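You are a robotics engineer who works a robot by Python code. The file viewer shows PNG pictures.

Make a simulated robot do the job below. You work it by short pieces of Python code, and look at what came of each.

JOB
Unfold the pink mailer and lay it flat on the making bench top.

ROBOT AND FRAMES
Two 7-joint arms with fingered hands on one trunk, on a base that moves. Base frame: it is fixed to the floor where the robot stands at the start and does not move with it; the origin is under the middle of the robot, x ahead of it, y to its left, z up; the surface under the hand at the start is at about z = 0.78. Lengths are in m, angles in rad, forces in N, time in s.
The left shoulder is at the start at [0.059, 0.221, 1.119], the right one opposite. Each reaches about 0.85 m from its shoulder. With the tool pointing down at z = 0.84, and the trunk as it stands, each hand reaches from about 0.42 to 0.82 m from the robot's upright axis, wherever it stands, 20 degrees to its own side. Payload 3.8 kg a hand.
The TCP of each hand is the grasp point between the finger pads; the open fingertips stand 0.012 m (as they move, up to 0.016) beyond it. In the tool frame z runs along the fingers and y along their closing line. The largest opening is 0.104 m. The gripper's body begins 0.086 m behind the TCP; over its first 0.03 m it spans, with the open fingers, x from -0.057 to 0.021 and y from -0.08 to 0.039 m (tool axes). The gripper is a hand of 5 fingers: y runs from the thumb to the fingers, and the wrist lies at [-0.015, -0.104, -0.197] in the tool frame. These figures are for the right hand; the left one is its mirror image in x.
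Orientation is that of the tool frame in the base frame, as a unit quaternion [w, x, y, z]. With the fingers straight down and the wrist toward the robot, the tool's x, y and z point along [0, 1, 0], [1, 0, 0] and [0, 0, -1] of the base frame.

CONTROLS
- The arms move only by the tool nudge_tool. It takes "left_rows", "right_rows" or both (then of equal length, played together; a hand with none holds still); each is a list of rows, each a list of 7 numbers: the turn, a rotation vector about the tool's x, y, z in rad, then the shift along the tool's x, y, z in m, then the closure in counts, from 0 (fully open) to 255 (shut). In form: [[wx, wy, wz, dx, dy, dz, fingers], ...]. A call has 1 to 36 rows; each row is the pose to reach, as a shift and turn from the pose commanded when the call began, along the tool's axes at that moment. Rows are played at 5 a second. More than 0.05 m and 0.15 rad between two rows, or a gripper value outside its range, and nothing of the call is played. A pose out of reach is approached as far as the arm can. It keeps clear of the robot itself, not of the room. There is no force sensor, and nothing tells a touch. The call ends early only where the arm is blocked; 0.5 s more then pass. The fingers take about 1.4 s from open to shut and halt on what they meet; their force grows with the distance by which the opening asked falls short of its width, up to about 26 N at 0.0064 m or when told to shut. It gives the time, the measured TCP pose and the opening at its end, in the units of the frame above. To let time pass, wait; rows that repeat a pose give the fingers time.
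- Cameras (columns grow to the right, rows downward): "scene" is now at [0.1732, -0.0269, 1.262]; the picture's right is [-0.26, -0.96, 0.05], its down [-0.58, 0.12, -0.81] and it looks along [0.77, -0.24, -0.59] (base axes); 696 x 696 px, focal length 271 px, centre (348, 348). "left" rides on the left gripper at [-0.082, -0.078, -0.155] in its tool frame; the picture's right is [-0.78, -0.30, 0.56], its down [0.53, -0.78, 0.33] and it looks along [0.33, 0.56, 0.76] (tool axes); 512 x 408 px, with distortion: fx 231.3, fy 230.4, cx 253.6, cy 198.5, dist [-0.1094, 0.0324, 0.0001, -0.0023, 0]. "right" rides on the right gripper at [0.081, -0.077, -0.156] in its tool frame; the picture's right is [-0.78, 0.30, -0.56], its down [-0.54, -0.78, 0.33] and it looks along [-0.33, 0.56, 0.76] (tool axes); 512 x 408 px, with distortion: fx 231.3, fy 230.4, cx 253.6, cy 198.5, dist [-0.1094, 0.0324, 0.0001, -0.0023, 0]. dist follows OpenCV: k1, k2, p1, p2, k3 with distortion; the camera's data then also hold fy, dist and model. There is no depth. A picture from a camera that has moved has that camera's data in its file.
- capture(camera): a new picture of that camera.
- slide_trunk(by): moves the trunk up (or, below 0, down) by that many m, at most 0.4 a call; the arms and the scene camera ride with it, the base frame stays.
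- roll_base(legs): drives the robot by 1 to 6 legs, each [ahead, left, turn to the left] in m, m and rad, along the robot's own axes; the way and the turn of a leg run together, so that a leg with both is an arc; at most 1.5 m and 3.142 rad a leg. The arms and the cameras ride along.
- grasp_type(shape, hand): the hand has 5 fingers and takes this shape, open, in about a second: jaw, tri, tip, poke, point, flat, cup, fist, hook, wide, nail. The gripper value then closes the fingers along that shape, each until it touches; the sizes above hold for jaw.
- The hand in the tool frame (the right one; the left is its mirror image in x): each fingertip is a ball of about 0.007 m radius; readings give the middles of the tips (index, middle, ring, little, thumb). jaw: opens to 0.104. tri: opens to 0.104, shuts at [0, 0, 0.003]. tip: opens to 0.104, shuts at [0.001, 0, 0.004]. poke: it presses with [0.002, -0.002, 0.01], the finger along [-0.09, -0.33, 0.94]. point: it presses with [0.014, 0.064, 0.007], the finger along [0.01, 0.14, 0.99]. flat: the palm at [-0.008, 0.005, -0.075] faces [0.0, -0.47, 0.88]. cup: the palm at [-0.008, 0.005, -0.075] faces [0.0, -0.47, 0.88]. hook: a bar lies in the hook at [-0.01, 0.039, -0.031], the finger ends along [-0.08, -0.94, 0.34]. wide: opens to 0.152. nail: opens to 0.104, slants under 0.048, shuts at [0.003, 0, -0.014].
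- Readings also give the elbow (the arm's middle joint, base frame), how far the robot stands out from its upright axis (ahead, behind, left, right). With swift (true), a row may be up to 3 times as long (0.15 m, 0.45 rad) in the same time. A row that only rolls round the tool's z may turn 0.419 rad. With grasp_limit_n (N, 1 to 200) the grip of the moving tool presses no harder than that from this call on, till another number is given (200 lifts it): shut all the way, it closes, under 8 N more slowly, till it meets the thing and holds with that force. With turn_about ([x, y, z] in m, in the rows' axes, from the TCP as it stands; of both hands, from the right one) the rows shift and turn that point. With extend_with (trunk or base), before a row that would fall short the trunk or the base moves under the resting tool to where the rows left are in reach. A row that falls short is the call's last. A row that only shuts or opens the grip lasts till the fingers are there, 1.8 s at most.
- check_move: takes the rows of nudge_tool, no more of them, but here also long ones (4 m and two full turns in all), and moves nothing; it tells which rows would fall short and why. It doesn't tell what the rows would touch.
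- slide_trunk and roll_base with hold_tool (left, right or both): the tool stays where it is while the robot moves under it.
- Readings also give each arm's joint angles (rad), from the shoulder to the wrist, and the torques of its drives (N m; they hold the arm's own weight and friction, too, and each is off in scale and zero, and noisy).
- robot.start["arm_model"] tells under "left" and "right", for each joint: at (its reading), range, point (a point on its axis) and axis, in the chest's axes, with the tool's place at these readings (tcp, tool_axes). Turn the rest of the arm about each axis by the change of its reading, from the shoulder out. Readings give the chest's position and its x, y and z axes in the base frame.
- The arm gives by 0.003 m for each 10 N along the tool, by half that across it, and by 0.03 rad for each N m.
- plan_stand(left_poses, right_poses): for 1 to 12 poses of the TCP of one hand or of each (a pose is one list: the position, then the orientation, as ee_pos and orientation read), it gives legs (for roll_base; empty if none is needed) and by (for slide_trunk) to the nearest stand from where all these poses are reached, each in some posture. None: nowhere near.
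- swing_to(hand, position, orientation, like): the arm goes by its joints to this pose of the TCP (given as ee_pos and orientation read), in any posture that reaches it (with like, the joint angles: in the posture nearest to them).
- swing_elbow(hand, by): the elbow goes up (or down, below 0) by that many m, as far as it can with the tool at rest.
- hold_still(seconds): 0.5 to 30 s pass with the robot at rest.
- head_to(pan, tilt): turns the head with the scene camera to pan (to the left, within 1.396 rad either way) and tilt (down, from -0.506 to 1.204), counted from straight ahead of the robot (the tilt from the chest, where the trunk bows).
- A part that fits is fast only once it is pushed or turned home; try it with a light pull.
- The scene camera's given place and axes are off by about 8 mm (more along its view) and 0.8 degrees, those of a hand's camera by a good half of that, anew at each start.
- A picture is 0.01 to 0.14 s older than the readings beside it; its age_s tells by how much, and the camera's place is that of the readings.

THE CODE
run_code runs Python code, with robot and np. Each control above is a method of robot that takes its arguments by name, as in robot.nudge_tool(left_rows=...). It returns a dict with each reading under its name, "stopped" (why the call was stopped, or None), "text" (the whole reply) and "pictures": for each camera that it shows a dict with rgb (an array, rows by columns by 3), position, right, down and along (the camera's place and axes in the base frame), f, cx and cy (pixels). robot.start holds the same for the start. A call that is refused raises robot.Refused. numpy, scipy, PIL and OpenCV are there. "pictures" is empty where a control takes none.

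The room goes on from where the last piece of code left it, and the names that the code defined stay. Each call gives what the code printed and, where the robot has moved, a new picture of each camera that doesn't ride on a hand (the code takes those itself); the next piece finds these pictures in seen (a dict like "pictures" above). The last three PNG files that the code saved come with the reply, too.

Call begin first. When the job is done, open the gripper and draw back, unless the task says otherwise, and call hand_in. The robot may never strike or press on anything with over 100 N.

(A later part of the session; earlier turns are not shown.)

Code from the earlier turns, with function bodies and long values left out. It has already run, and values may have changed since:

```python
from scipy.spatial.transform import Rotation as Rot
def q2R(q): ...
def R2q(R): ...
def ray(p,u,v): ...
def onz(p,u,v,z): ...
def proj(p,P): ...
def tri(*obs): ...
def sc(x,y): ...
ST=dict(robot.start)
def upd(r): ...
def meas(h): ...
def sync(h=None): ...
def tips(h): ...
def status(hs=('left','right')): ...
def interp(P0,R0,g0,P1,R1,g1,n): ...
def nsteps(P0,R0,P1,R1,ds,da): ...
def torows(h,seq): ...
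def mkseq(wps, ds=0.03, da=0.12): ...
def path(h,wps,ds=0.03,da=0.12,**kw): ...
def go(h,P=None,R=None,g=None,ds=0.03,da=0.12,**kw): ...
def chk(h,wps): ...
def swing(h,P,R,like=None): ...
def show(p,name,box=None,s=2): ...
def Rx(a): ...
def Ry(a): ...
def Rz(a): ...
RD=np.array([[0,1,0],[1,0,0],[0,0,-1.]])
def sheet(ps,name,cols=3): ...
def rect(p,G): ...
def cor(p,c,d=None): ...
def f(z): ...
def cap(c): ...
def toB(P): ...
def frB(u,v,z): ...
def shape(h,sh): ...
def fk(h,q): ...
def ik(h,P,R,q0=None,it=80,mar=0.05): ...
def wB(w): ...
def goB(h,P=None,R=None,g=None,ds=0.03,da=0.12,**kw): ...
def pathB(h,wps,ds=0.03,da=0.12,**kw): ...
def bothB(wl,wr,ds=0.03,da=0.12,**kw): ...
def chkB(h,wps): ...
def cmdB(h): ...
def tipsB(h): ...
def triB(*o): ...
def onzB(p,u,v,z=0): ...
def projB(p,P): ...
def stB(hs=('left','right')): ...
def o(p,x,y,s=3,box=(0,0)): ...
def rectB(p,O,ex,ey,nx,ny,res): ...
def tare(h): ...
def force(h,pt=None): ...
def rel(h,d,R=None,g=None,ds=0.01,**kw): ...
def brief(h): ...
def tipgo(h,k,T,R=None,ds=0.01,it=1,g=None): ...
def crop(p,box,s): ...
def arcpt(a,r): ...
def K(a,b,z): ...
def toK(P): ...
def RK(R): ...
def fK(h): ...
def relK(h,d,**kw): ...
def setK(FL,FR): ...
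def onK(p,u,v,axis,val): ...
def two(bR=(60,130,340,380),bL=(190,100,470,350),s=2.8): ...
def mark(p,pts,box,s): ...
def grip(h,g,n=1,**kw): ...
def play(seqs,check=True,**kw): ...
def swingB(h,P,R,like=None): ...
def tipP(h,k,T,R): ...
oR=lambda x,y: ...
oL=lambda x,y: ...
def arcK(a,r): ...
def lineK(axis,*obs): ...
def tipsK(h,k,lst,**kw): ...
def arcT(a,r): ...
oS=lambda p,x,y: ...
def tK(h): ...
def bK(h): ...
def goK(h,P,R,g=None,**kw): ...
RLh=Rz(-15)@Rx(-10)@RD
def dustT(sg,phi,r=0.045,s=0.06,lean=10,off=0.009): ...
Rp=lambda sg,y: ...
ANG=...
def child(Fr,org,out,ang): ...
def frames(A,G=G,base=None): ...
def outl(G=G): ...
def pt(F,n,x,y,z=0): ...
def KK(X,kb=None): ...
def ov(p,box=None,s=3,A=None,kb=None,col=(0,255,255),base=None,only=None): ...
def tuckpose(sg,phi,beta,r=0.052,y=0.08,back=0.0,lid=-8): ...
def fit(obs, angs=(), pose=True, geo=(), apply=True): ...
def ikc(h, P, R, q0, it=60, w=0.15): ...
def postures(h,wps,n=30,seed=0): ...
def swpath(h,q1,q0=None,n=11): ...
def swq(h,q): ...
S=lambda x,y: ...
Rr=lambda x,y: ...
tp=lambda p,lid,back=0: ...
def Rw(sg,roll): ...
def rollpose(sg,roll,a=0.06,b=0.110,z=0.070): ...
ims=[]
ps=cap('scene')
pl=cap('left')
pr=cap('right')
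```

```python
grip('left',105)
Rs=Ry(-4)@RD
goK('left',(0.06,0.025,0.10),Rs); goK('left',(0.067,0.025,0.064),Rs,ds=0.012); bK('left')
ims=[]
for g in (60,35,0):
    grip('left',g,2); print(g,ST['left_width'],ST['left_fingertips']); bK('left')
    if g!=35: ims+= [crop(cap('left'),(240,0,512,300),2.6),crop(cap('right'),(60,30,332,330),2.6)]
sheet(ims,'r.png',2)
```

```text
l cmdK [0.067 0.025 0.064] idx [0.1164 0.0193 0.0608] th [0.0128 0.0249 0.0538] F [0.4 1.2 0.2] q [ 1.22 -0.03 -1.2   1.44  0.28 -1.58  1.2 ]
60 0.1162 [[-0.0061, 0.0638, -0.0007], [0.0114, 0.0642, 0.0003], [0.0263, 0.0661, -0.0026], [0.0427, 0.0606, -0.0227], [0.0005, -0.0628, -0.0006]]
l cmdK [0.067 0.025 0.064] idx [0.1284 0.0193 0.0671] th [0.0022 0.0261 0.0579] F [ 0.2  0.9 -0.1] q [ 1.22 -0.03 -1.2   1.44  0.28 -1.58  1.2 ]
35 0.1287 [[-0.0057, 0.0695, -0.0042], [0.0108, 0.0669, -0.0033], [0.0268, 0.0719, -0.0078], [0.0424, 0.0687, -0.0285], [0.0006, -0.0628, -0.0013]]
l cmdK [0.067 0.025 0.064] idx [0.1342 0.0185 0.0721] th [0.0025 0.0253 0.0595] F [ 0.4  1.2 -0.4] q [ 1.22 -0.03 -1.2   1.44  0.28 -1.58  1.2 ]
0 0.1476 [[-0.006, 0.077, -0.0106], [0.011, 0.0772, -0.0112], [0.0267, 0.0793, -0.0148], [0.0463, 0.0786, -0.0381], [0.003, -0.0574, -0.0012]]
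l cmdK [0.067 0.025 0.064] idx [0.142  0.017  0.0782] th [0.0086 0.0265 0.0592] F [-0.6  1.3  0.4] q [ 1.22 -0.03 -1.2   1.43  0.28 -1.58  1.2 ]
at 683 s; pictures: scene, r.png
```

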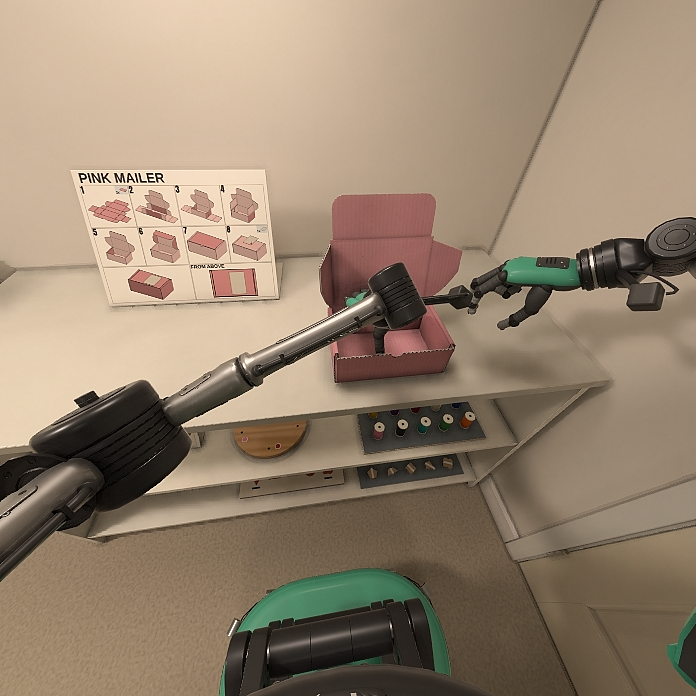

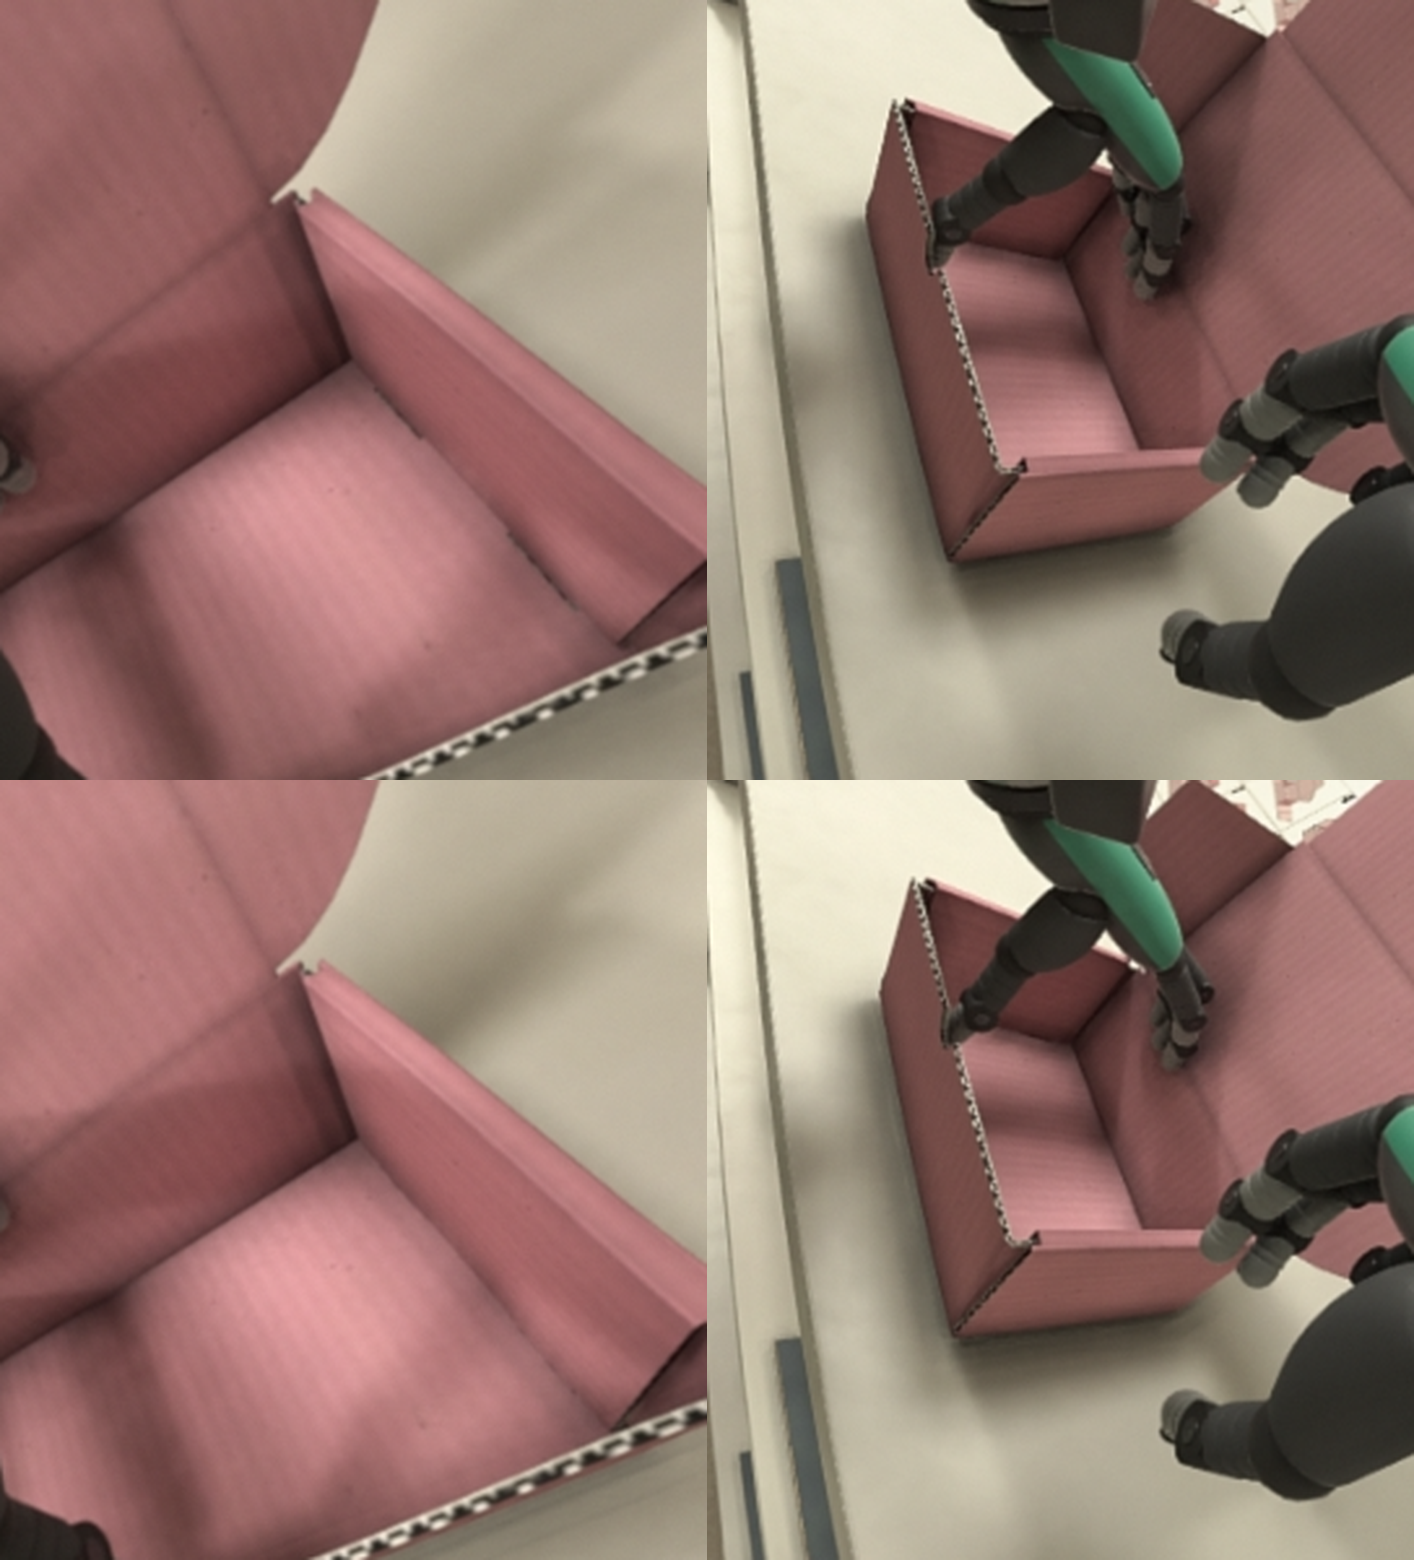

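```python
grip('left',130,1)
goK('left',(0.05,0.025,0.13),Rs)
goK('left',(-0.04,0.16,0.14),Rz(-10)@Ry(-35)@RD)
shape('left','point')
grip('right',255,1,grasp_limit_n=12)
RRh=Rz(20)@Rx(10)@RD
goK('right',(0.03,-0.04,0.13),RRh); bK('right')
ps=cap('scene'); pl=cap('left'); pr=cap('right')
sheet([ov(pr,(0,50,340,380),2.3),ov(pl,(170,50,512,380),2.3)],'r.png',2); show(ov(ps,(300,200,520,400),4),'s.png',None,1)
```

```text
point 0.0 [[-0.0139, 0.0645, -0.0004], [0.0094, -0.0078, -0.0518], [0.0253, -0.0111, -0.0572], [0.0381, -0.0108, -0.0603], [-0.0179, 0.0324, -0.0261]]
r cmdK [ 0.03 -0.04  0.13] idx [ 0.0347 -0.0308  0.1274] th [ 0.0308 -0.04    0.1268] F [ 5.4  1.  -4. ] q [ 0.89  1.03 -0.58  2.02  1.19 -1.25  0.42]
at 693 s; pictures: scene, r.png, s.png
```

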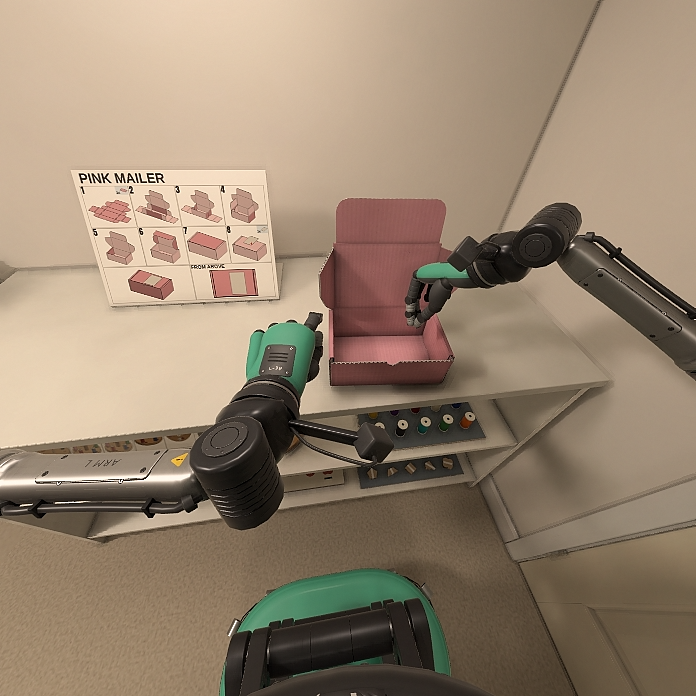

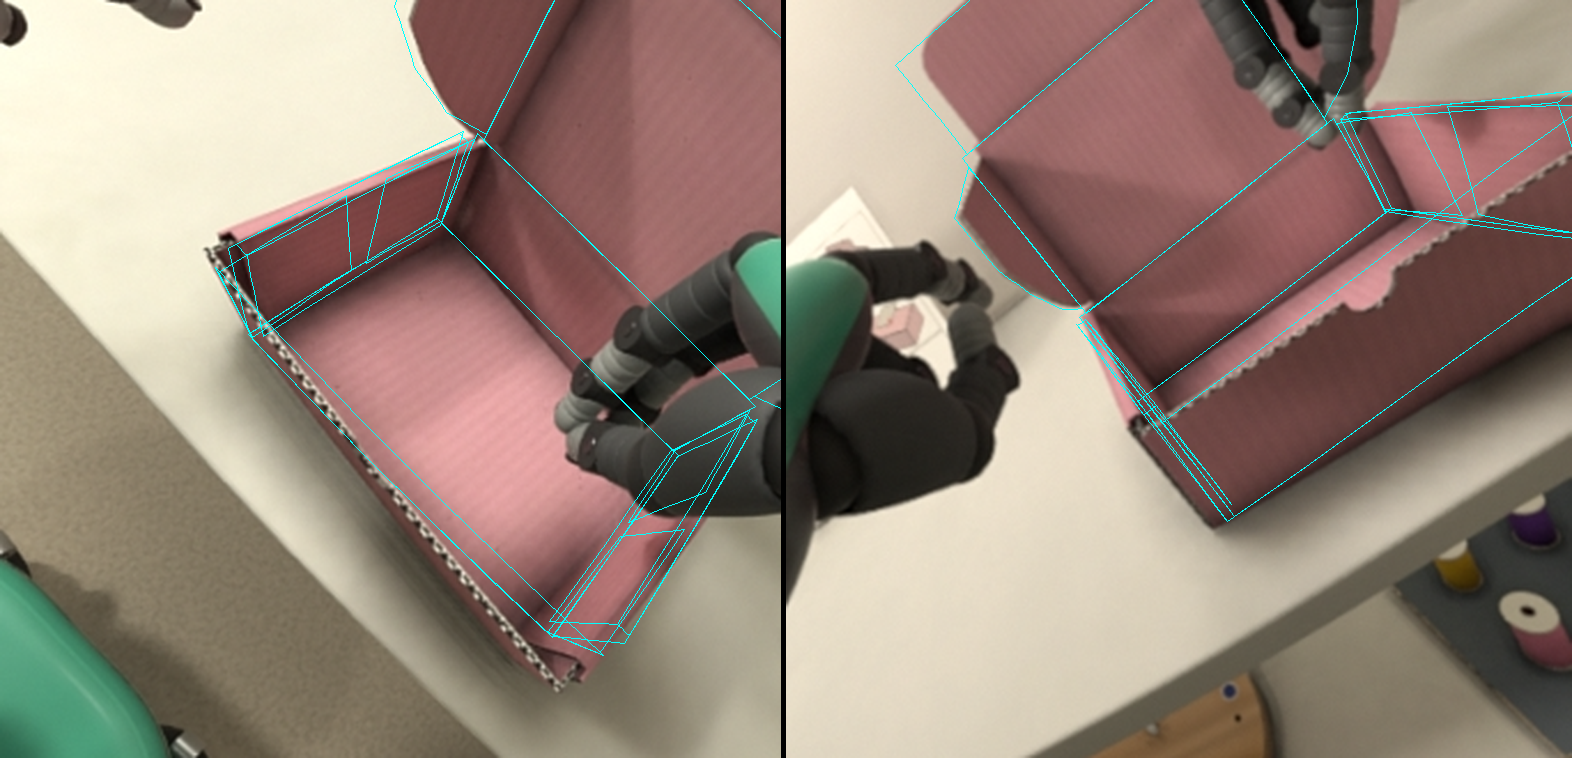

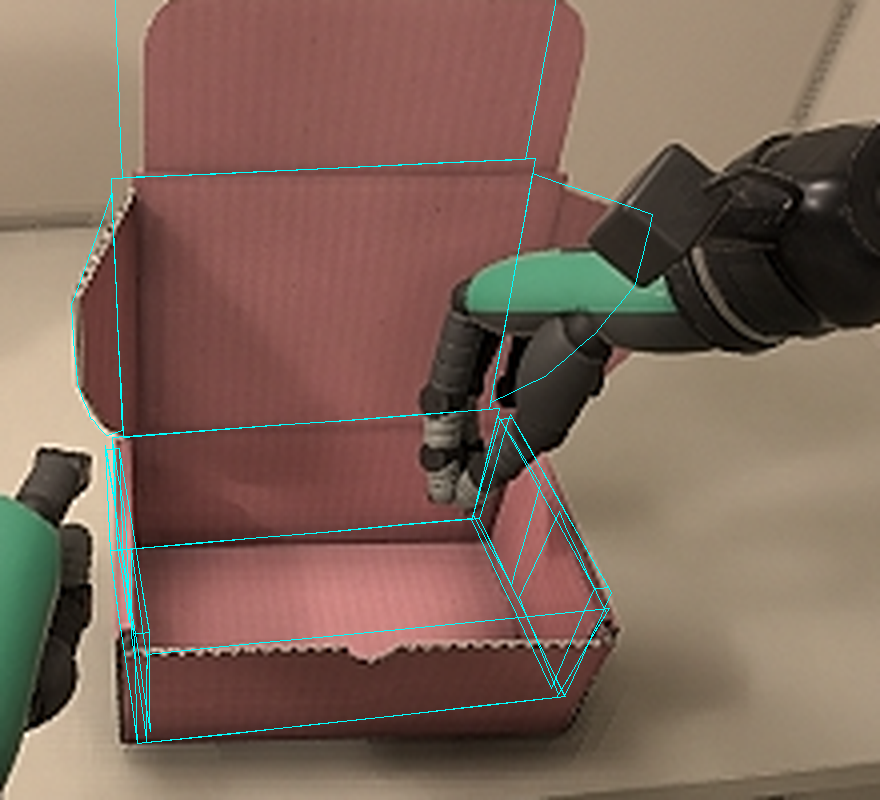

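```python
S=lambda x,y:o(ps,x,y,4,(300,200)); Rr=lambda x,y:o(pr,x,y,2.3,(0,50)); Ll=lambda x,y:o(pl,x-786,y,2.3,(170,50))
fit([(S(120,742),'base',0,0.1145,-0.0015),(S(567,730),'base',0,-0.1145,-0.0015),(S(133,172),'lid','L','Bl'),(S(567,176),'lid','L','-Bl'),(S(76,297),'dustL','D',-0.103),
     (Rr(560,690),'front','Hf',0.110),(Rr(206,250),'front','Hf',-0.110),(Ll(1213,530),'base',0,0.1145,-0.0015),(Ll(980,152),'lid','L','Bl'),(Ll(960,218),'dustL','D',-0.103)],('lid','dustL','front'))
goK('right',(0.055,-0.035,0.10),RRh); goK('right',(0.06,-0.035,0.025),RRh,ds=0.02); tare('right'); goK('right',(0.06,-0.035,0.008),RRh,ds=0.006); bK('right')
tipsK('left',0,[((0.03,0.105,0.16),Rp(1,0)),(dustT(1,80),Rp(1,0))],ds=0.02); bK('left')
pl=cap('left'); ps=cap('scene'); sheet([ov(pl,(170,30,512,360),2.3),ov(ps,(270,200,520,400),3.8)],'r.png',2)
```

```text
KB [0.048  0.4694 0.    ] -5.2 {'lid': np.float64(-5.9), 'dustL': np.float64(69.0), 'front': np.float64(82.6)} {} res [0.3 0.3 0.8 0.3 0.2 0.1 0.2 0.7 3.1 1.6]
r cmdK [ 0.06  -0.035  0.008] idx [ 0.0646 -0.0238  0.0128] th [ 0.0607 -0.033   0.0122] F [ -1.5  -1.9 -10.2] q [ 0.72  0.94 -0.69  1.91  0.91 -1.03  0.5 ]
l cmdK [0.06  0.116 0.112] idx [0.1104 0.1024 0.1461] th [0.0704 0.0988 0.1501] F [ 3.5  2.1 -1.1] q [ 1.24  0.44 -1.44  2.   -0.13 -1.45  1.43]
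at 698 s; pictures: scene, r.png
```

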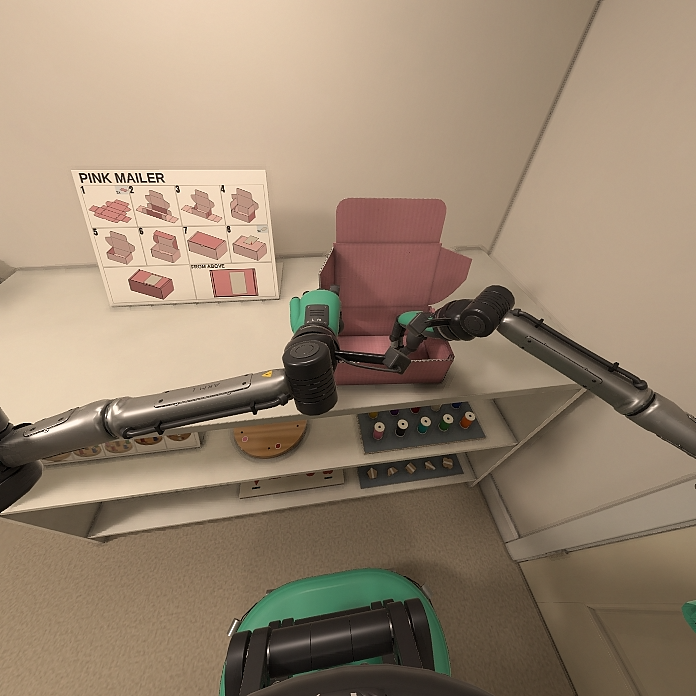

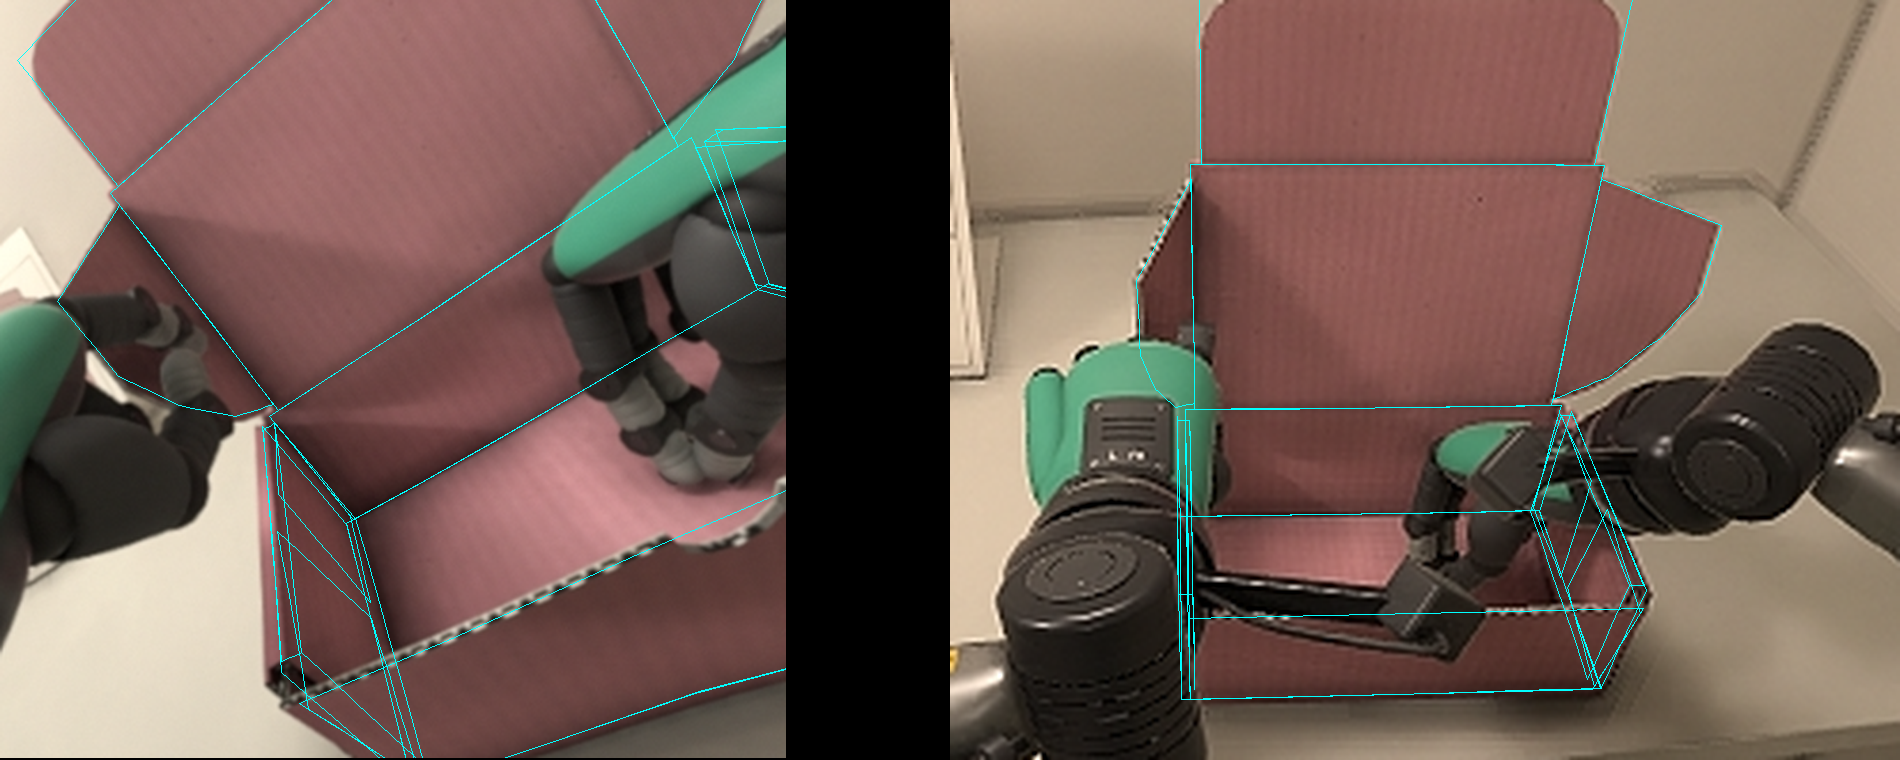

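```python
tipsK('left',0,[(dustT(1,p,lean=l),Rp(1,y)) for p,l,y in ((65,10,6),(50,11,12),(35,14,17),(20,17,21),(5,20,24),(-10,24,26),(-20,25,28),(-26,26,30))],ds=0.012)
bK('left')
tipsK('left',0,[((0.15,0.16,0.14),Rp(1,28)),((0.08,0.18,0.14),Rp(1,28))],ds=0.02)
pl=cap('left'); ps=cap('scene'); ANG['dustL']=0; sheet([ov(pl,(170,30,512,360),2.3),ov(ps,(270,200,520,400),3.8)],'r.png',2)
```

```text
l cmdK [0.1453 0.1846 0.0938] idx [0.1821 0.1454 0.1301] th [0.1443 0.1636 0.1337] F [-1.9  5.4  3.1] q [ 1.4   0.76 -1.5   1.72  0.22 -0.39  1.15]
at 704 s; pictures: scene, r.png
```

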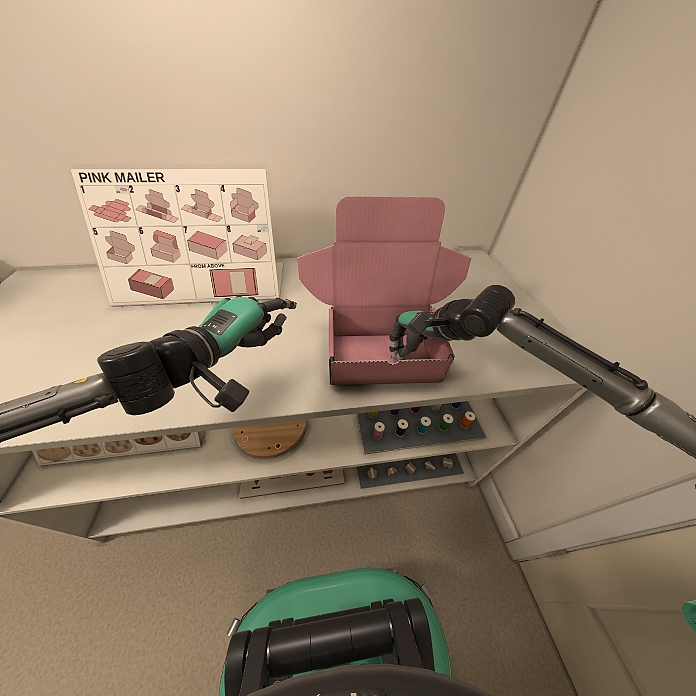

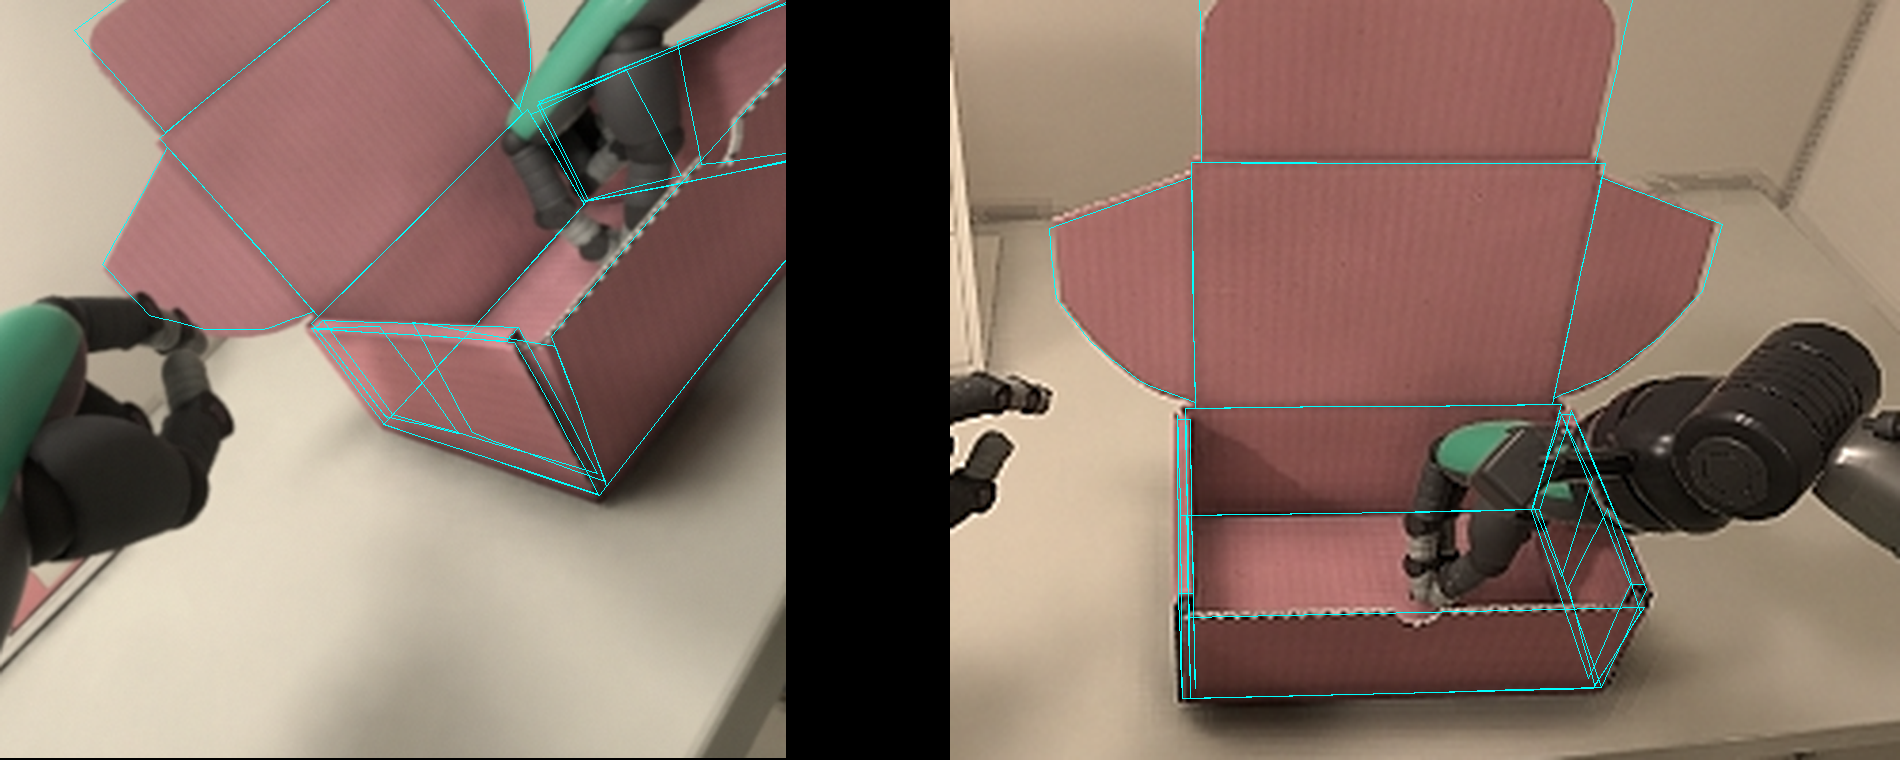

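```python
def camtool(h):
    sx=1 if h=='right' else -1
    c=np.array([sx*0.0815,-0.0775,-0.1555]); r=np.array([-0.78,sx*0.30,-sx*0.56]); a=np.array([-sx*0.33,0.56,0.76]); a/=np.linalg.norm(a); r=r-a*(a@r); r/=np.linalg.norm(r)
    return c,np.c_[r,np.cross(a,r),a]
def lookpose(h,C,along,roll=0):
    c,M=camtool(h); a=np.array(along,float); a/=np.linalg.norm(a); r=np.cross(a,[0,0,1.]); r/=np.linalg.norm(r)
    R=Rot.from_rotvec(a*np.radians(roll)).as_matrix()@np.c_[r,np.cross(a,r),a]@M.T
    return np.array(C)-R@c,R
P,R=lookpose('left',(-0.075,0.115,0.105),(0.85,0.45,-0.15),20)
print(P,np.round(R,2),'wrist',P+R@[0.015,-0.104,-0.197],'idx',P+R@[-0.014,0.065,0],'low',min((P+R@[x,y,z])[2] for x in(-0.03,0.058) for y in (-0.06,0.06) for z in (-0.02,-0.12)))
print(chkB('left',[(K(*P),RK(R))]))
```

```text
[0.0792 0.2104 0.0423] [[-0.17  0.59  0.79]
 [ 0.94  0.33 -0.05]
 [-0.29  0.73 -0.62]] wrist [-0.1399  0.199   0.0833] idx [0.1203 0.2189 0.0939] low -0.006048034197361669
every row is in reach
at 704 s; pictures: scene
```

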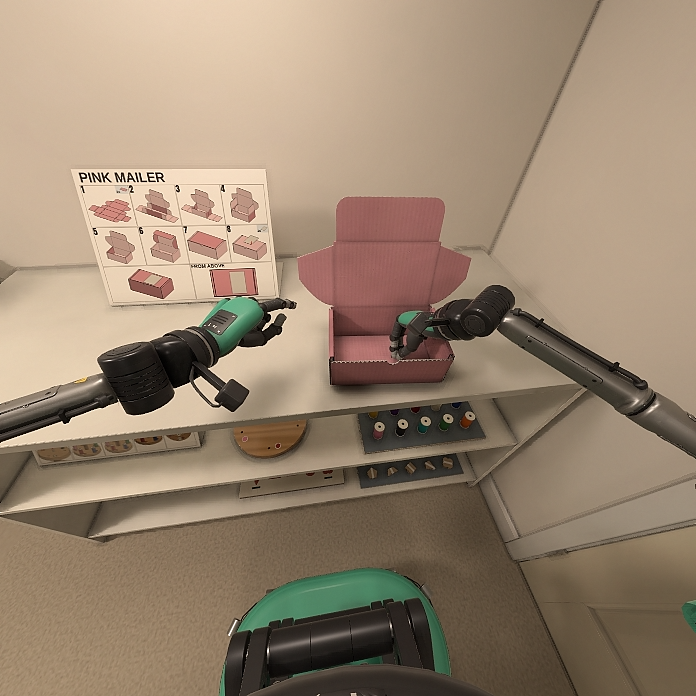

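```python
ims=[]
for C in ((-0.07,0.110,0.105),(-0.045,0.085,0.125)):
    P,R=lookpose('left',C,(0.8,0.6,0.08),20)
    low=min((P+R@[x,y,z])[2] for x in(-0.03,0.058) for y in (-0.06,0.06) for z in (-0.02,-0.12)); print(np.round(P,3),low)
    assert low>0.025
    goK('left',P,R); p=cap('left'); uv=np.array(projB(p,K(0.003,0.11,0.075))).ravel(); print(uv)
    x,y=int(uv[0]),int(uv[1]); ims.append(crop(p,(x-60,y-60,x+60,y+60),6))
sheet(ims,'r.png',2); show(p,'l.png',None,2)
```

```text
[0.075 0.234 0.086] 0.030320611649910144
[477.4211 262.7909]
[0.1   0.209 0.106] 0.050320611649910134
[389.927  391.6619]
at 708 s; pictures: scene, r.png, l.png
```

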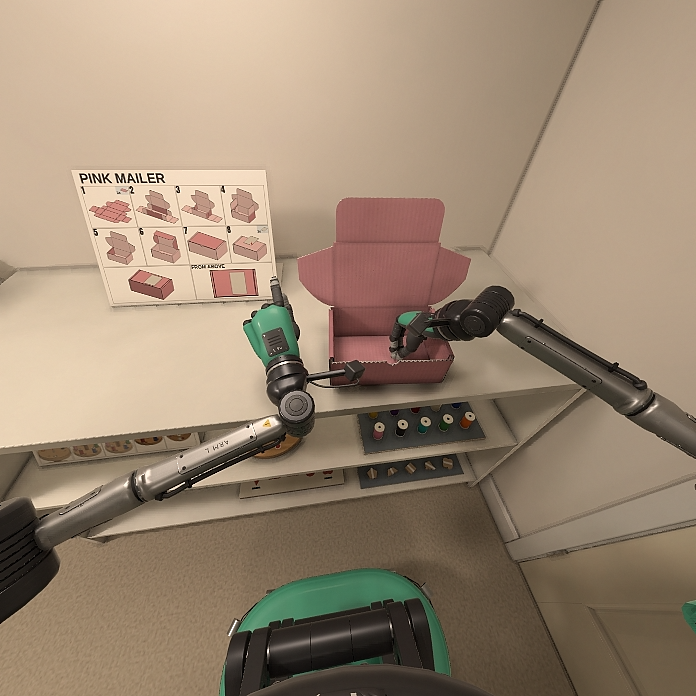

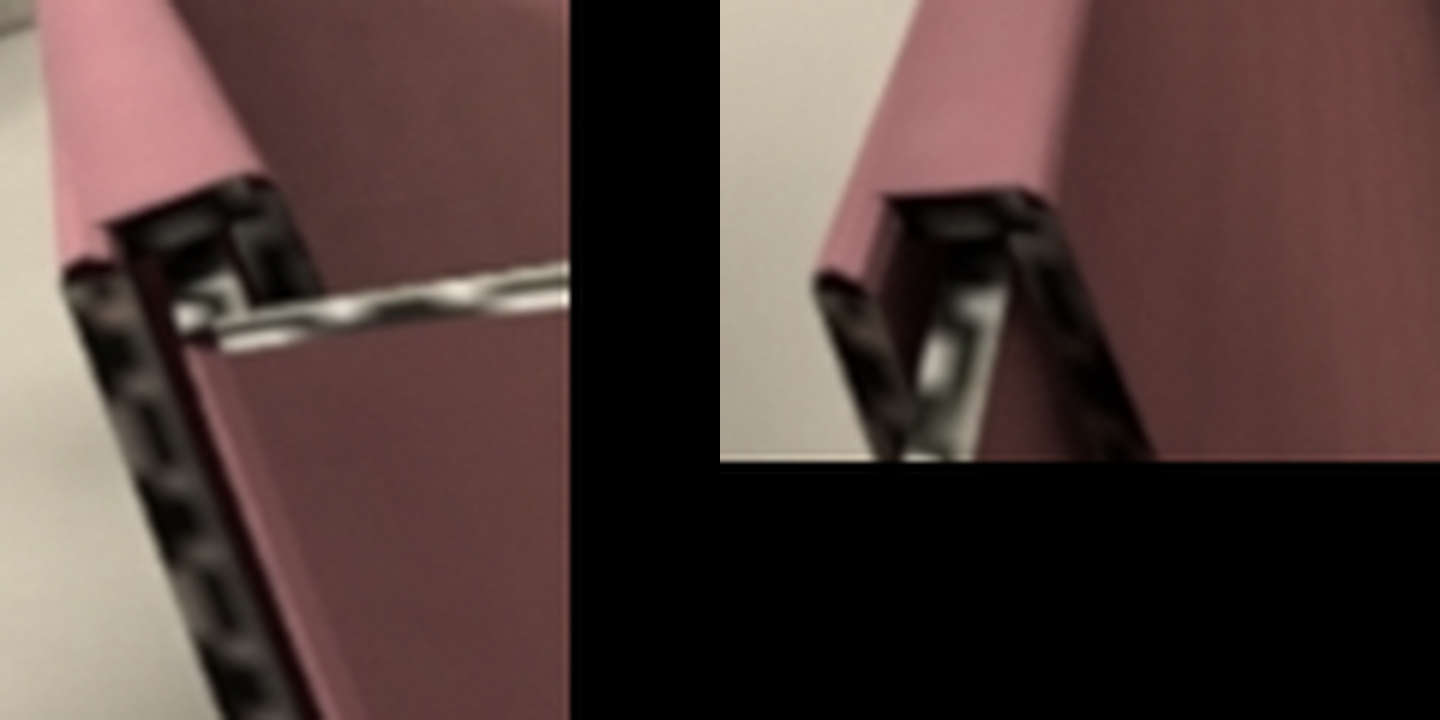

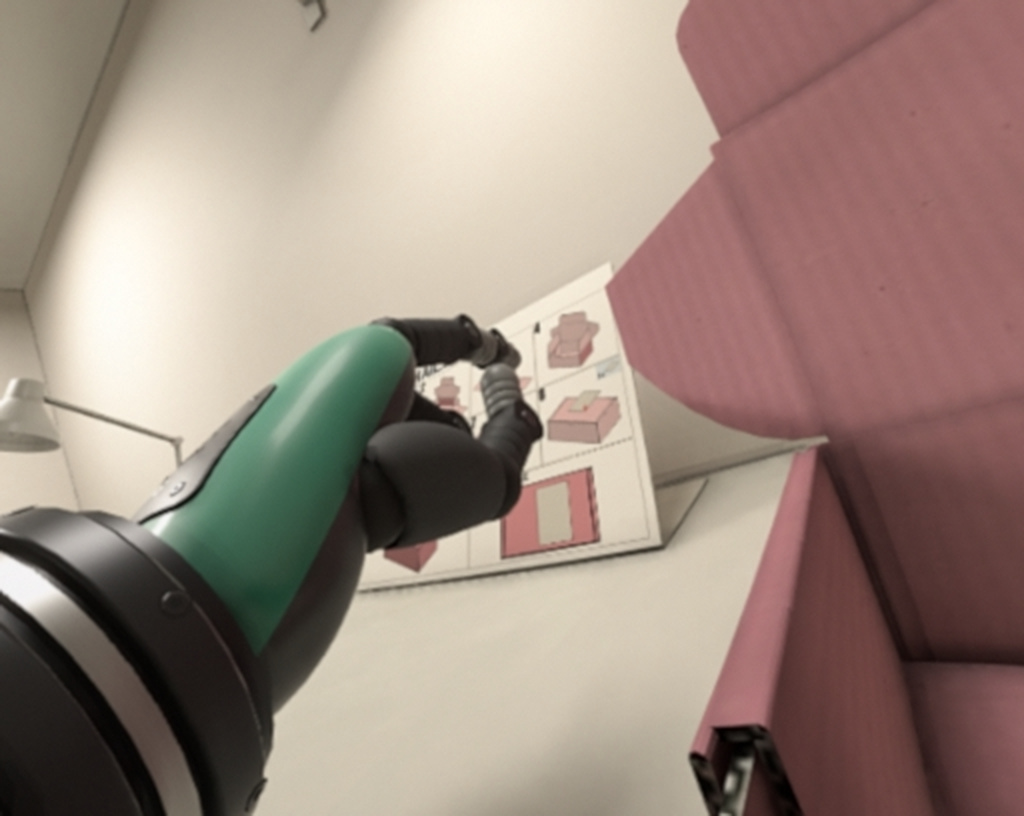

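```python
goK('left',(0.02,0.26,0.16),Rz(-10)@Ry(-35)@RD)
goK('right',(0.06,-0.035,0.04),RRh,ds=0.015); goK('right',(0.03,-0.04,0.12),RRh)
goK('right',(-0.06,-0.03,0.15),Rz(10)@Ry(-10)@RD)
shape('right','nail'); 
out=[]
for g in (0,120,170,210):
    grip('right',g,1); print(g,ST['right_width'],ST['right_fingertips'])
    out.append(crop(cap('right'),(190,190,370,360),4))
sheet(out,'r.png',2)
```

```text
Traceback (most recent call last):
  File "code81", line 5, in goK
    def goK(h,P,R,g=None,**kw): return goB(h,K(*P),RK(R),g,**kw)
                                       ~~~^^^^^^^^^^^^^^^^^^^^^^
  File "code11", line 5, in goB
    def goB(h,P=None,R=None,g=None,ds=0.03,da=0.12,**kw): return path(h,[wB((P,R,g))],ds,da,**kw)
                                                                 ~~~~^^^^^^^^^^^^^^^^^^^^^^^^^^^^
  File "code3", line 53, in path
    def path(h,wps,ds=0.03,da=0.12,**kw): return play(mkseq({h:wps},ds,da),**kw)
                                                 ~~~~^^^^^^^^^^^^^^^^^^^^^^^^^^^
  File "code48", line 8, in play
    if 'fall short' in t: raise RuntimeError(t)
                          ^^^^^^^^^^^^^^^^^^^^^
RuntimeError: right hand would fall short: row 4 (row 4: joint 4 at its end (1 is at the shoulder); short by 0.023 m and 0.07 rad; the last pose is in reach with the trunk moved by 0.1 m; with extend_with the robot looks for a place from which the rows are in reach)
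right fingertips at the last pose, as now bent (base frame): [[0.358, -0.385, 0.927], [0.356, -0.403, 0.928], [0.337, -0.419, 0.994], [0.336, -0.431, 0.998], [0.352, -0.393, 0.928]]
at 712 s; pictures: scene
```

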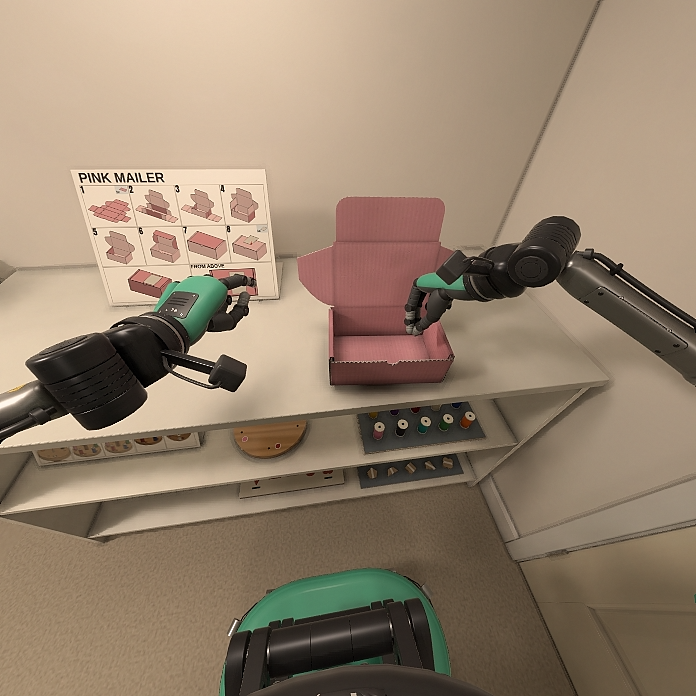

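```python
goK('right',(0.01,-0.04,0.19),Rw(-1,0))
shape('right','nail'); grip('right',150)
P,R=lookpose('left',(-0.07,-0.005,0.19),(0.8,0.6,0.08),20); print(P)
goK('left',P,R)
out=[]
for g in (150,200):
    grip('right',g,1); print(g,ST['right_width'],ST['right_fingertips'])
    p=cap('left'); uv=np.array(projB(p,tipsB('right')[0])).ravel(); print(uv); x,y=int(uv[0]),int(uv[1]); out.append(crop(p,(x-70,y-80,x+70,y+50),5.5))
sheet(out,'r.png',2); show(p,'l.png',None,2)
```

```text
nail 0.0981 [[0.0009, 0.0584, 0.0025], [-0.0092, -0.0034, -0.0466], [-0.0255, -0.0066, -0.0565], [-0.0365, -0.0083, -0.0637], [-0.0001, -0.0554, 0.0028]]
[0.0752 0.1191 0.1711]
150 0.0423 [[0.001, 0.0288, -0.0136], [-0.0079, -0.0043, -0.0474], [-0.0255, -0.0069, -0.0549], [-0.0363, -0.009, -0.0629], [0.0009, -0.0292, -0.0156]]
[435.2275  99.2893]
200 0.0216 [[0.003, 0.0164, -0.0149], [-0.0083, -0.0042, -0.0481], [-0.0248, -0.0074, -0.0558], [-0.0351, -0.008, -0.0631], [0.002, -0.0184, -0.0156]]
[493.859   63.1587]
at 721 s; pictures: scene, r.png, l.png
```

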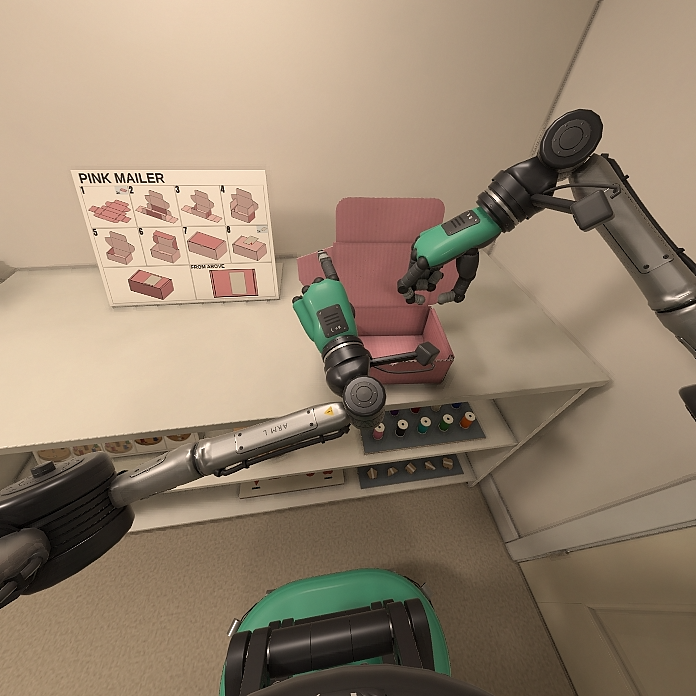

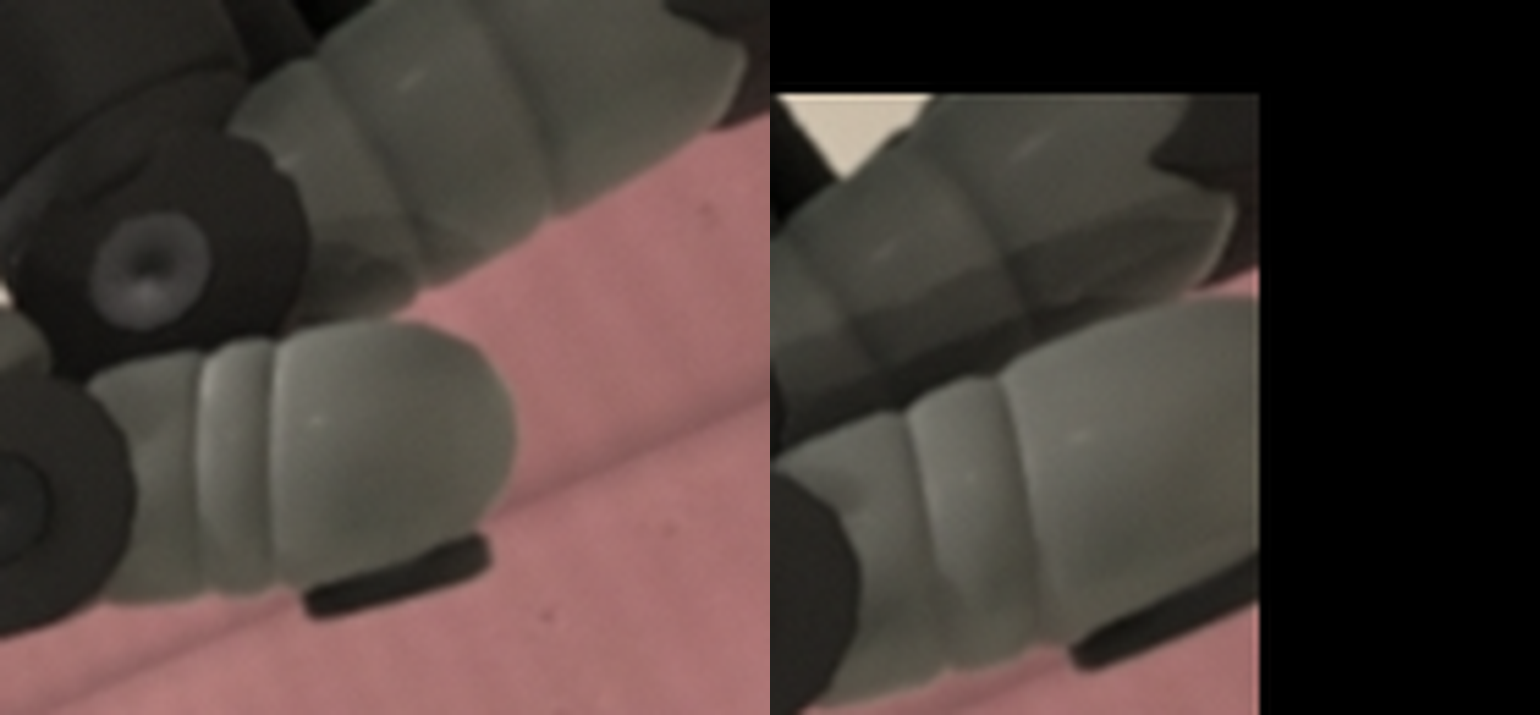

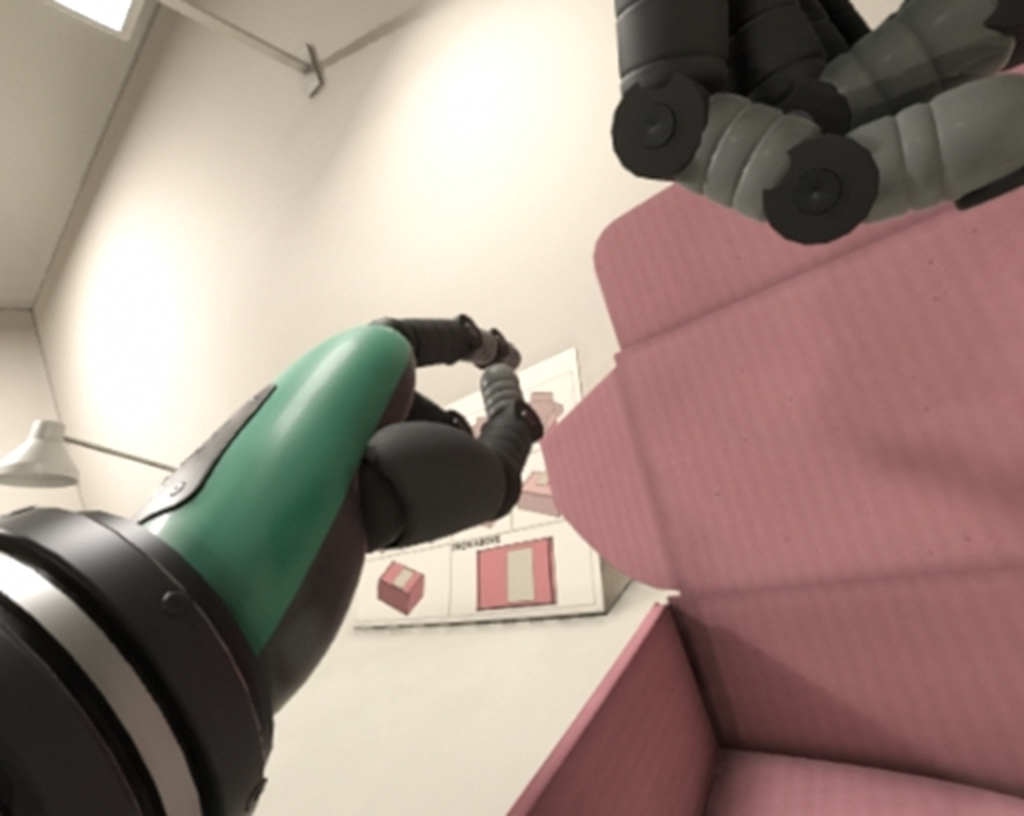

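```python
goK('left',(0.02,0.22,0.17),Rz(-10)@Ry(-35)@RD)
shape('right','point')
P,R=lookpose('right',(-0.075,-0.110,0.10),(0.86,-0.5,0.08),-20); print(P)
low=min((P+R@[x,y,z])[2] for x in(0.03,-0.058) for y in (-0.06,0.06) for z in (-0.02,-0.12)); print(low)
print(chkB('right',[(K(0.03,-0.2,0.17),RK(Rz(30)@Ry(-25)@RD)),(K(*P),RK(R))]))
pathB('right',[(K(0.03,-0.21,0.17),RK(Rz(30)@Ry(-25)@RD)),(K(*P),RK(R))]); bK('right')
p=cap('right'); uv=np.array(projB(p,K(0.003,-0.11,0.075))).ravel(); x,y=int(uv[0]),int(uv[1]); a1=crop(p,(x-50,y-50,x+50,y+50),7)
P,R=lookpose('left',(-0.075,0.110,0.10),(0.86,0.5,0.08),20); goK('left',P,R)
p2=cap('left'); uv=np.array(projB(p2,K(0.003,0.11,0.075))).ravel(); x,y=int(uv[0]),int(uv[1]); a2=crop(p2,(x-50,y-50,x+50,y+50),7)
sheet([a2,a1],'r.png',2)
```

```text
point 0.0001 [[0.0144, 0.0632, 0.0012], [-0.0098, -0.0079, -0.0556], [-0.0245, -0.0119, -0.0568], [-0.0375, -0.0108, -0.063], [0.0193, 0.034, -0.0282]]
[ 0.0837 -0.2163  0.0811]
0.025389476276082457
every row is in reach
r cmdK [ 0.0837 -0.2163  0.0811] idx [ 0.1133 -0.2194  0.1323] th [ 0.0759 -0.2072  0.1218] F [-4.2 -1.1 -0.4] q [ 0.92  1.38 -1.5   2.02  2.19  1.27 -0.66]
at 731 s; pictures: scene, r.png
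```

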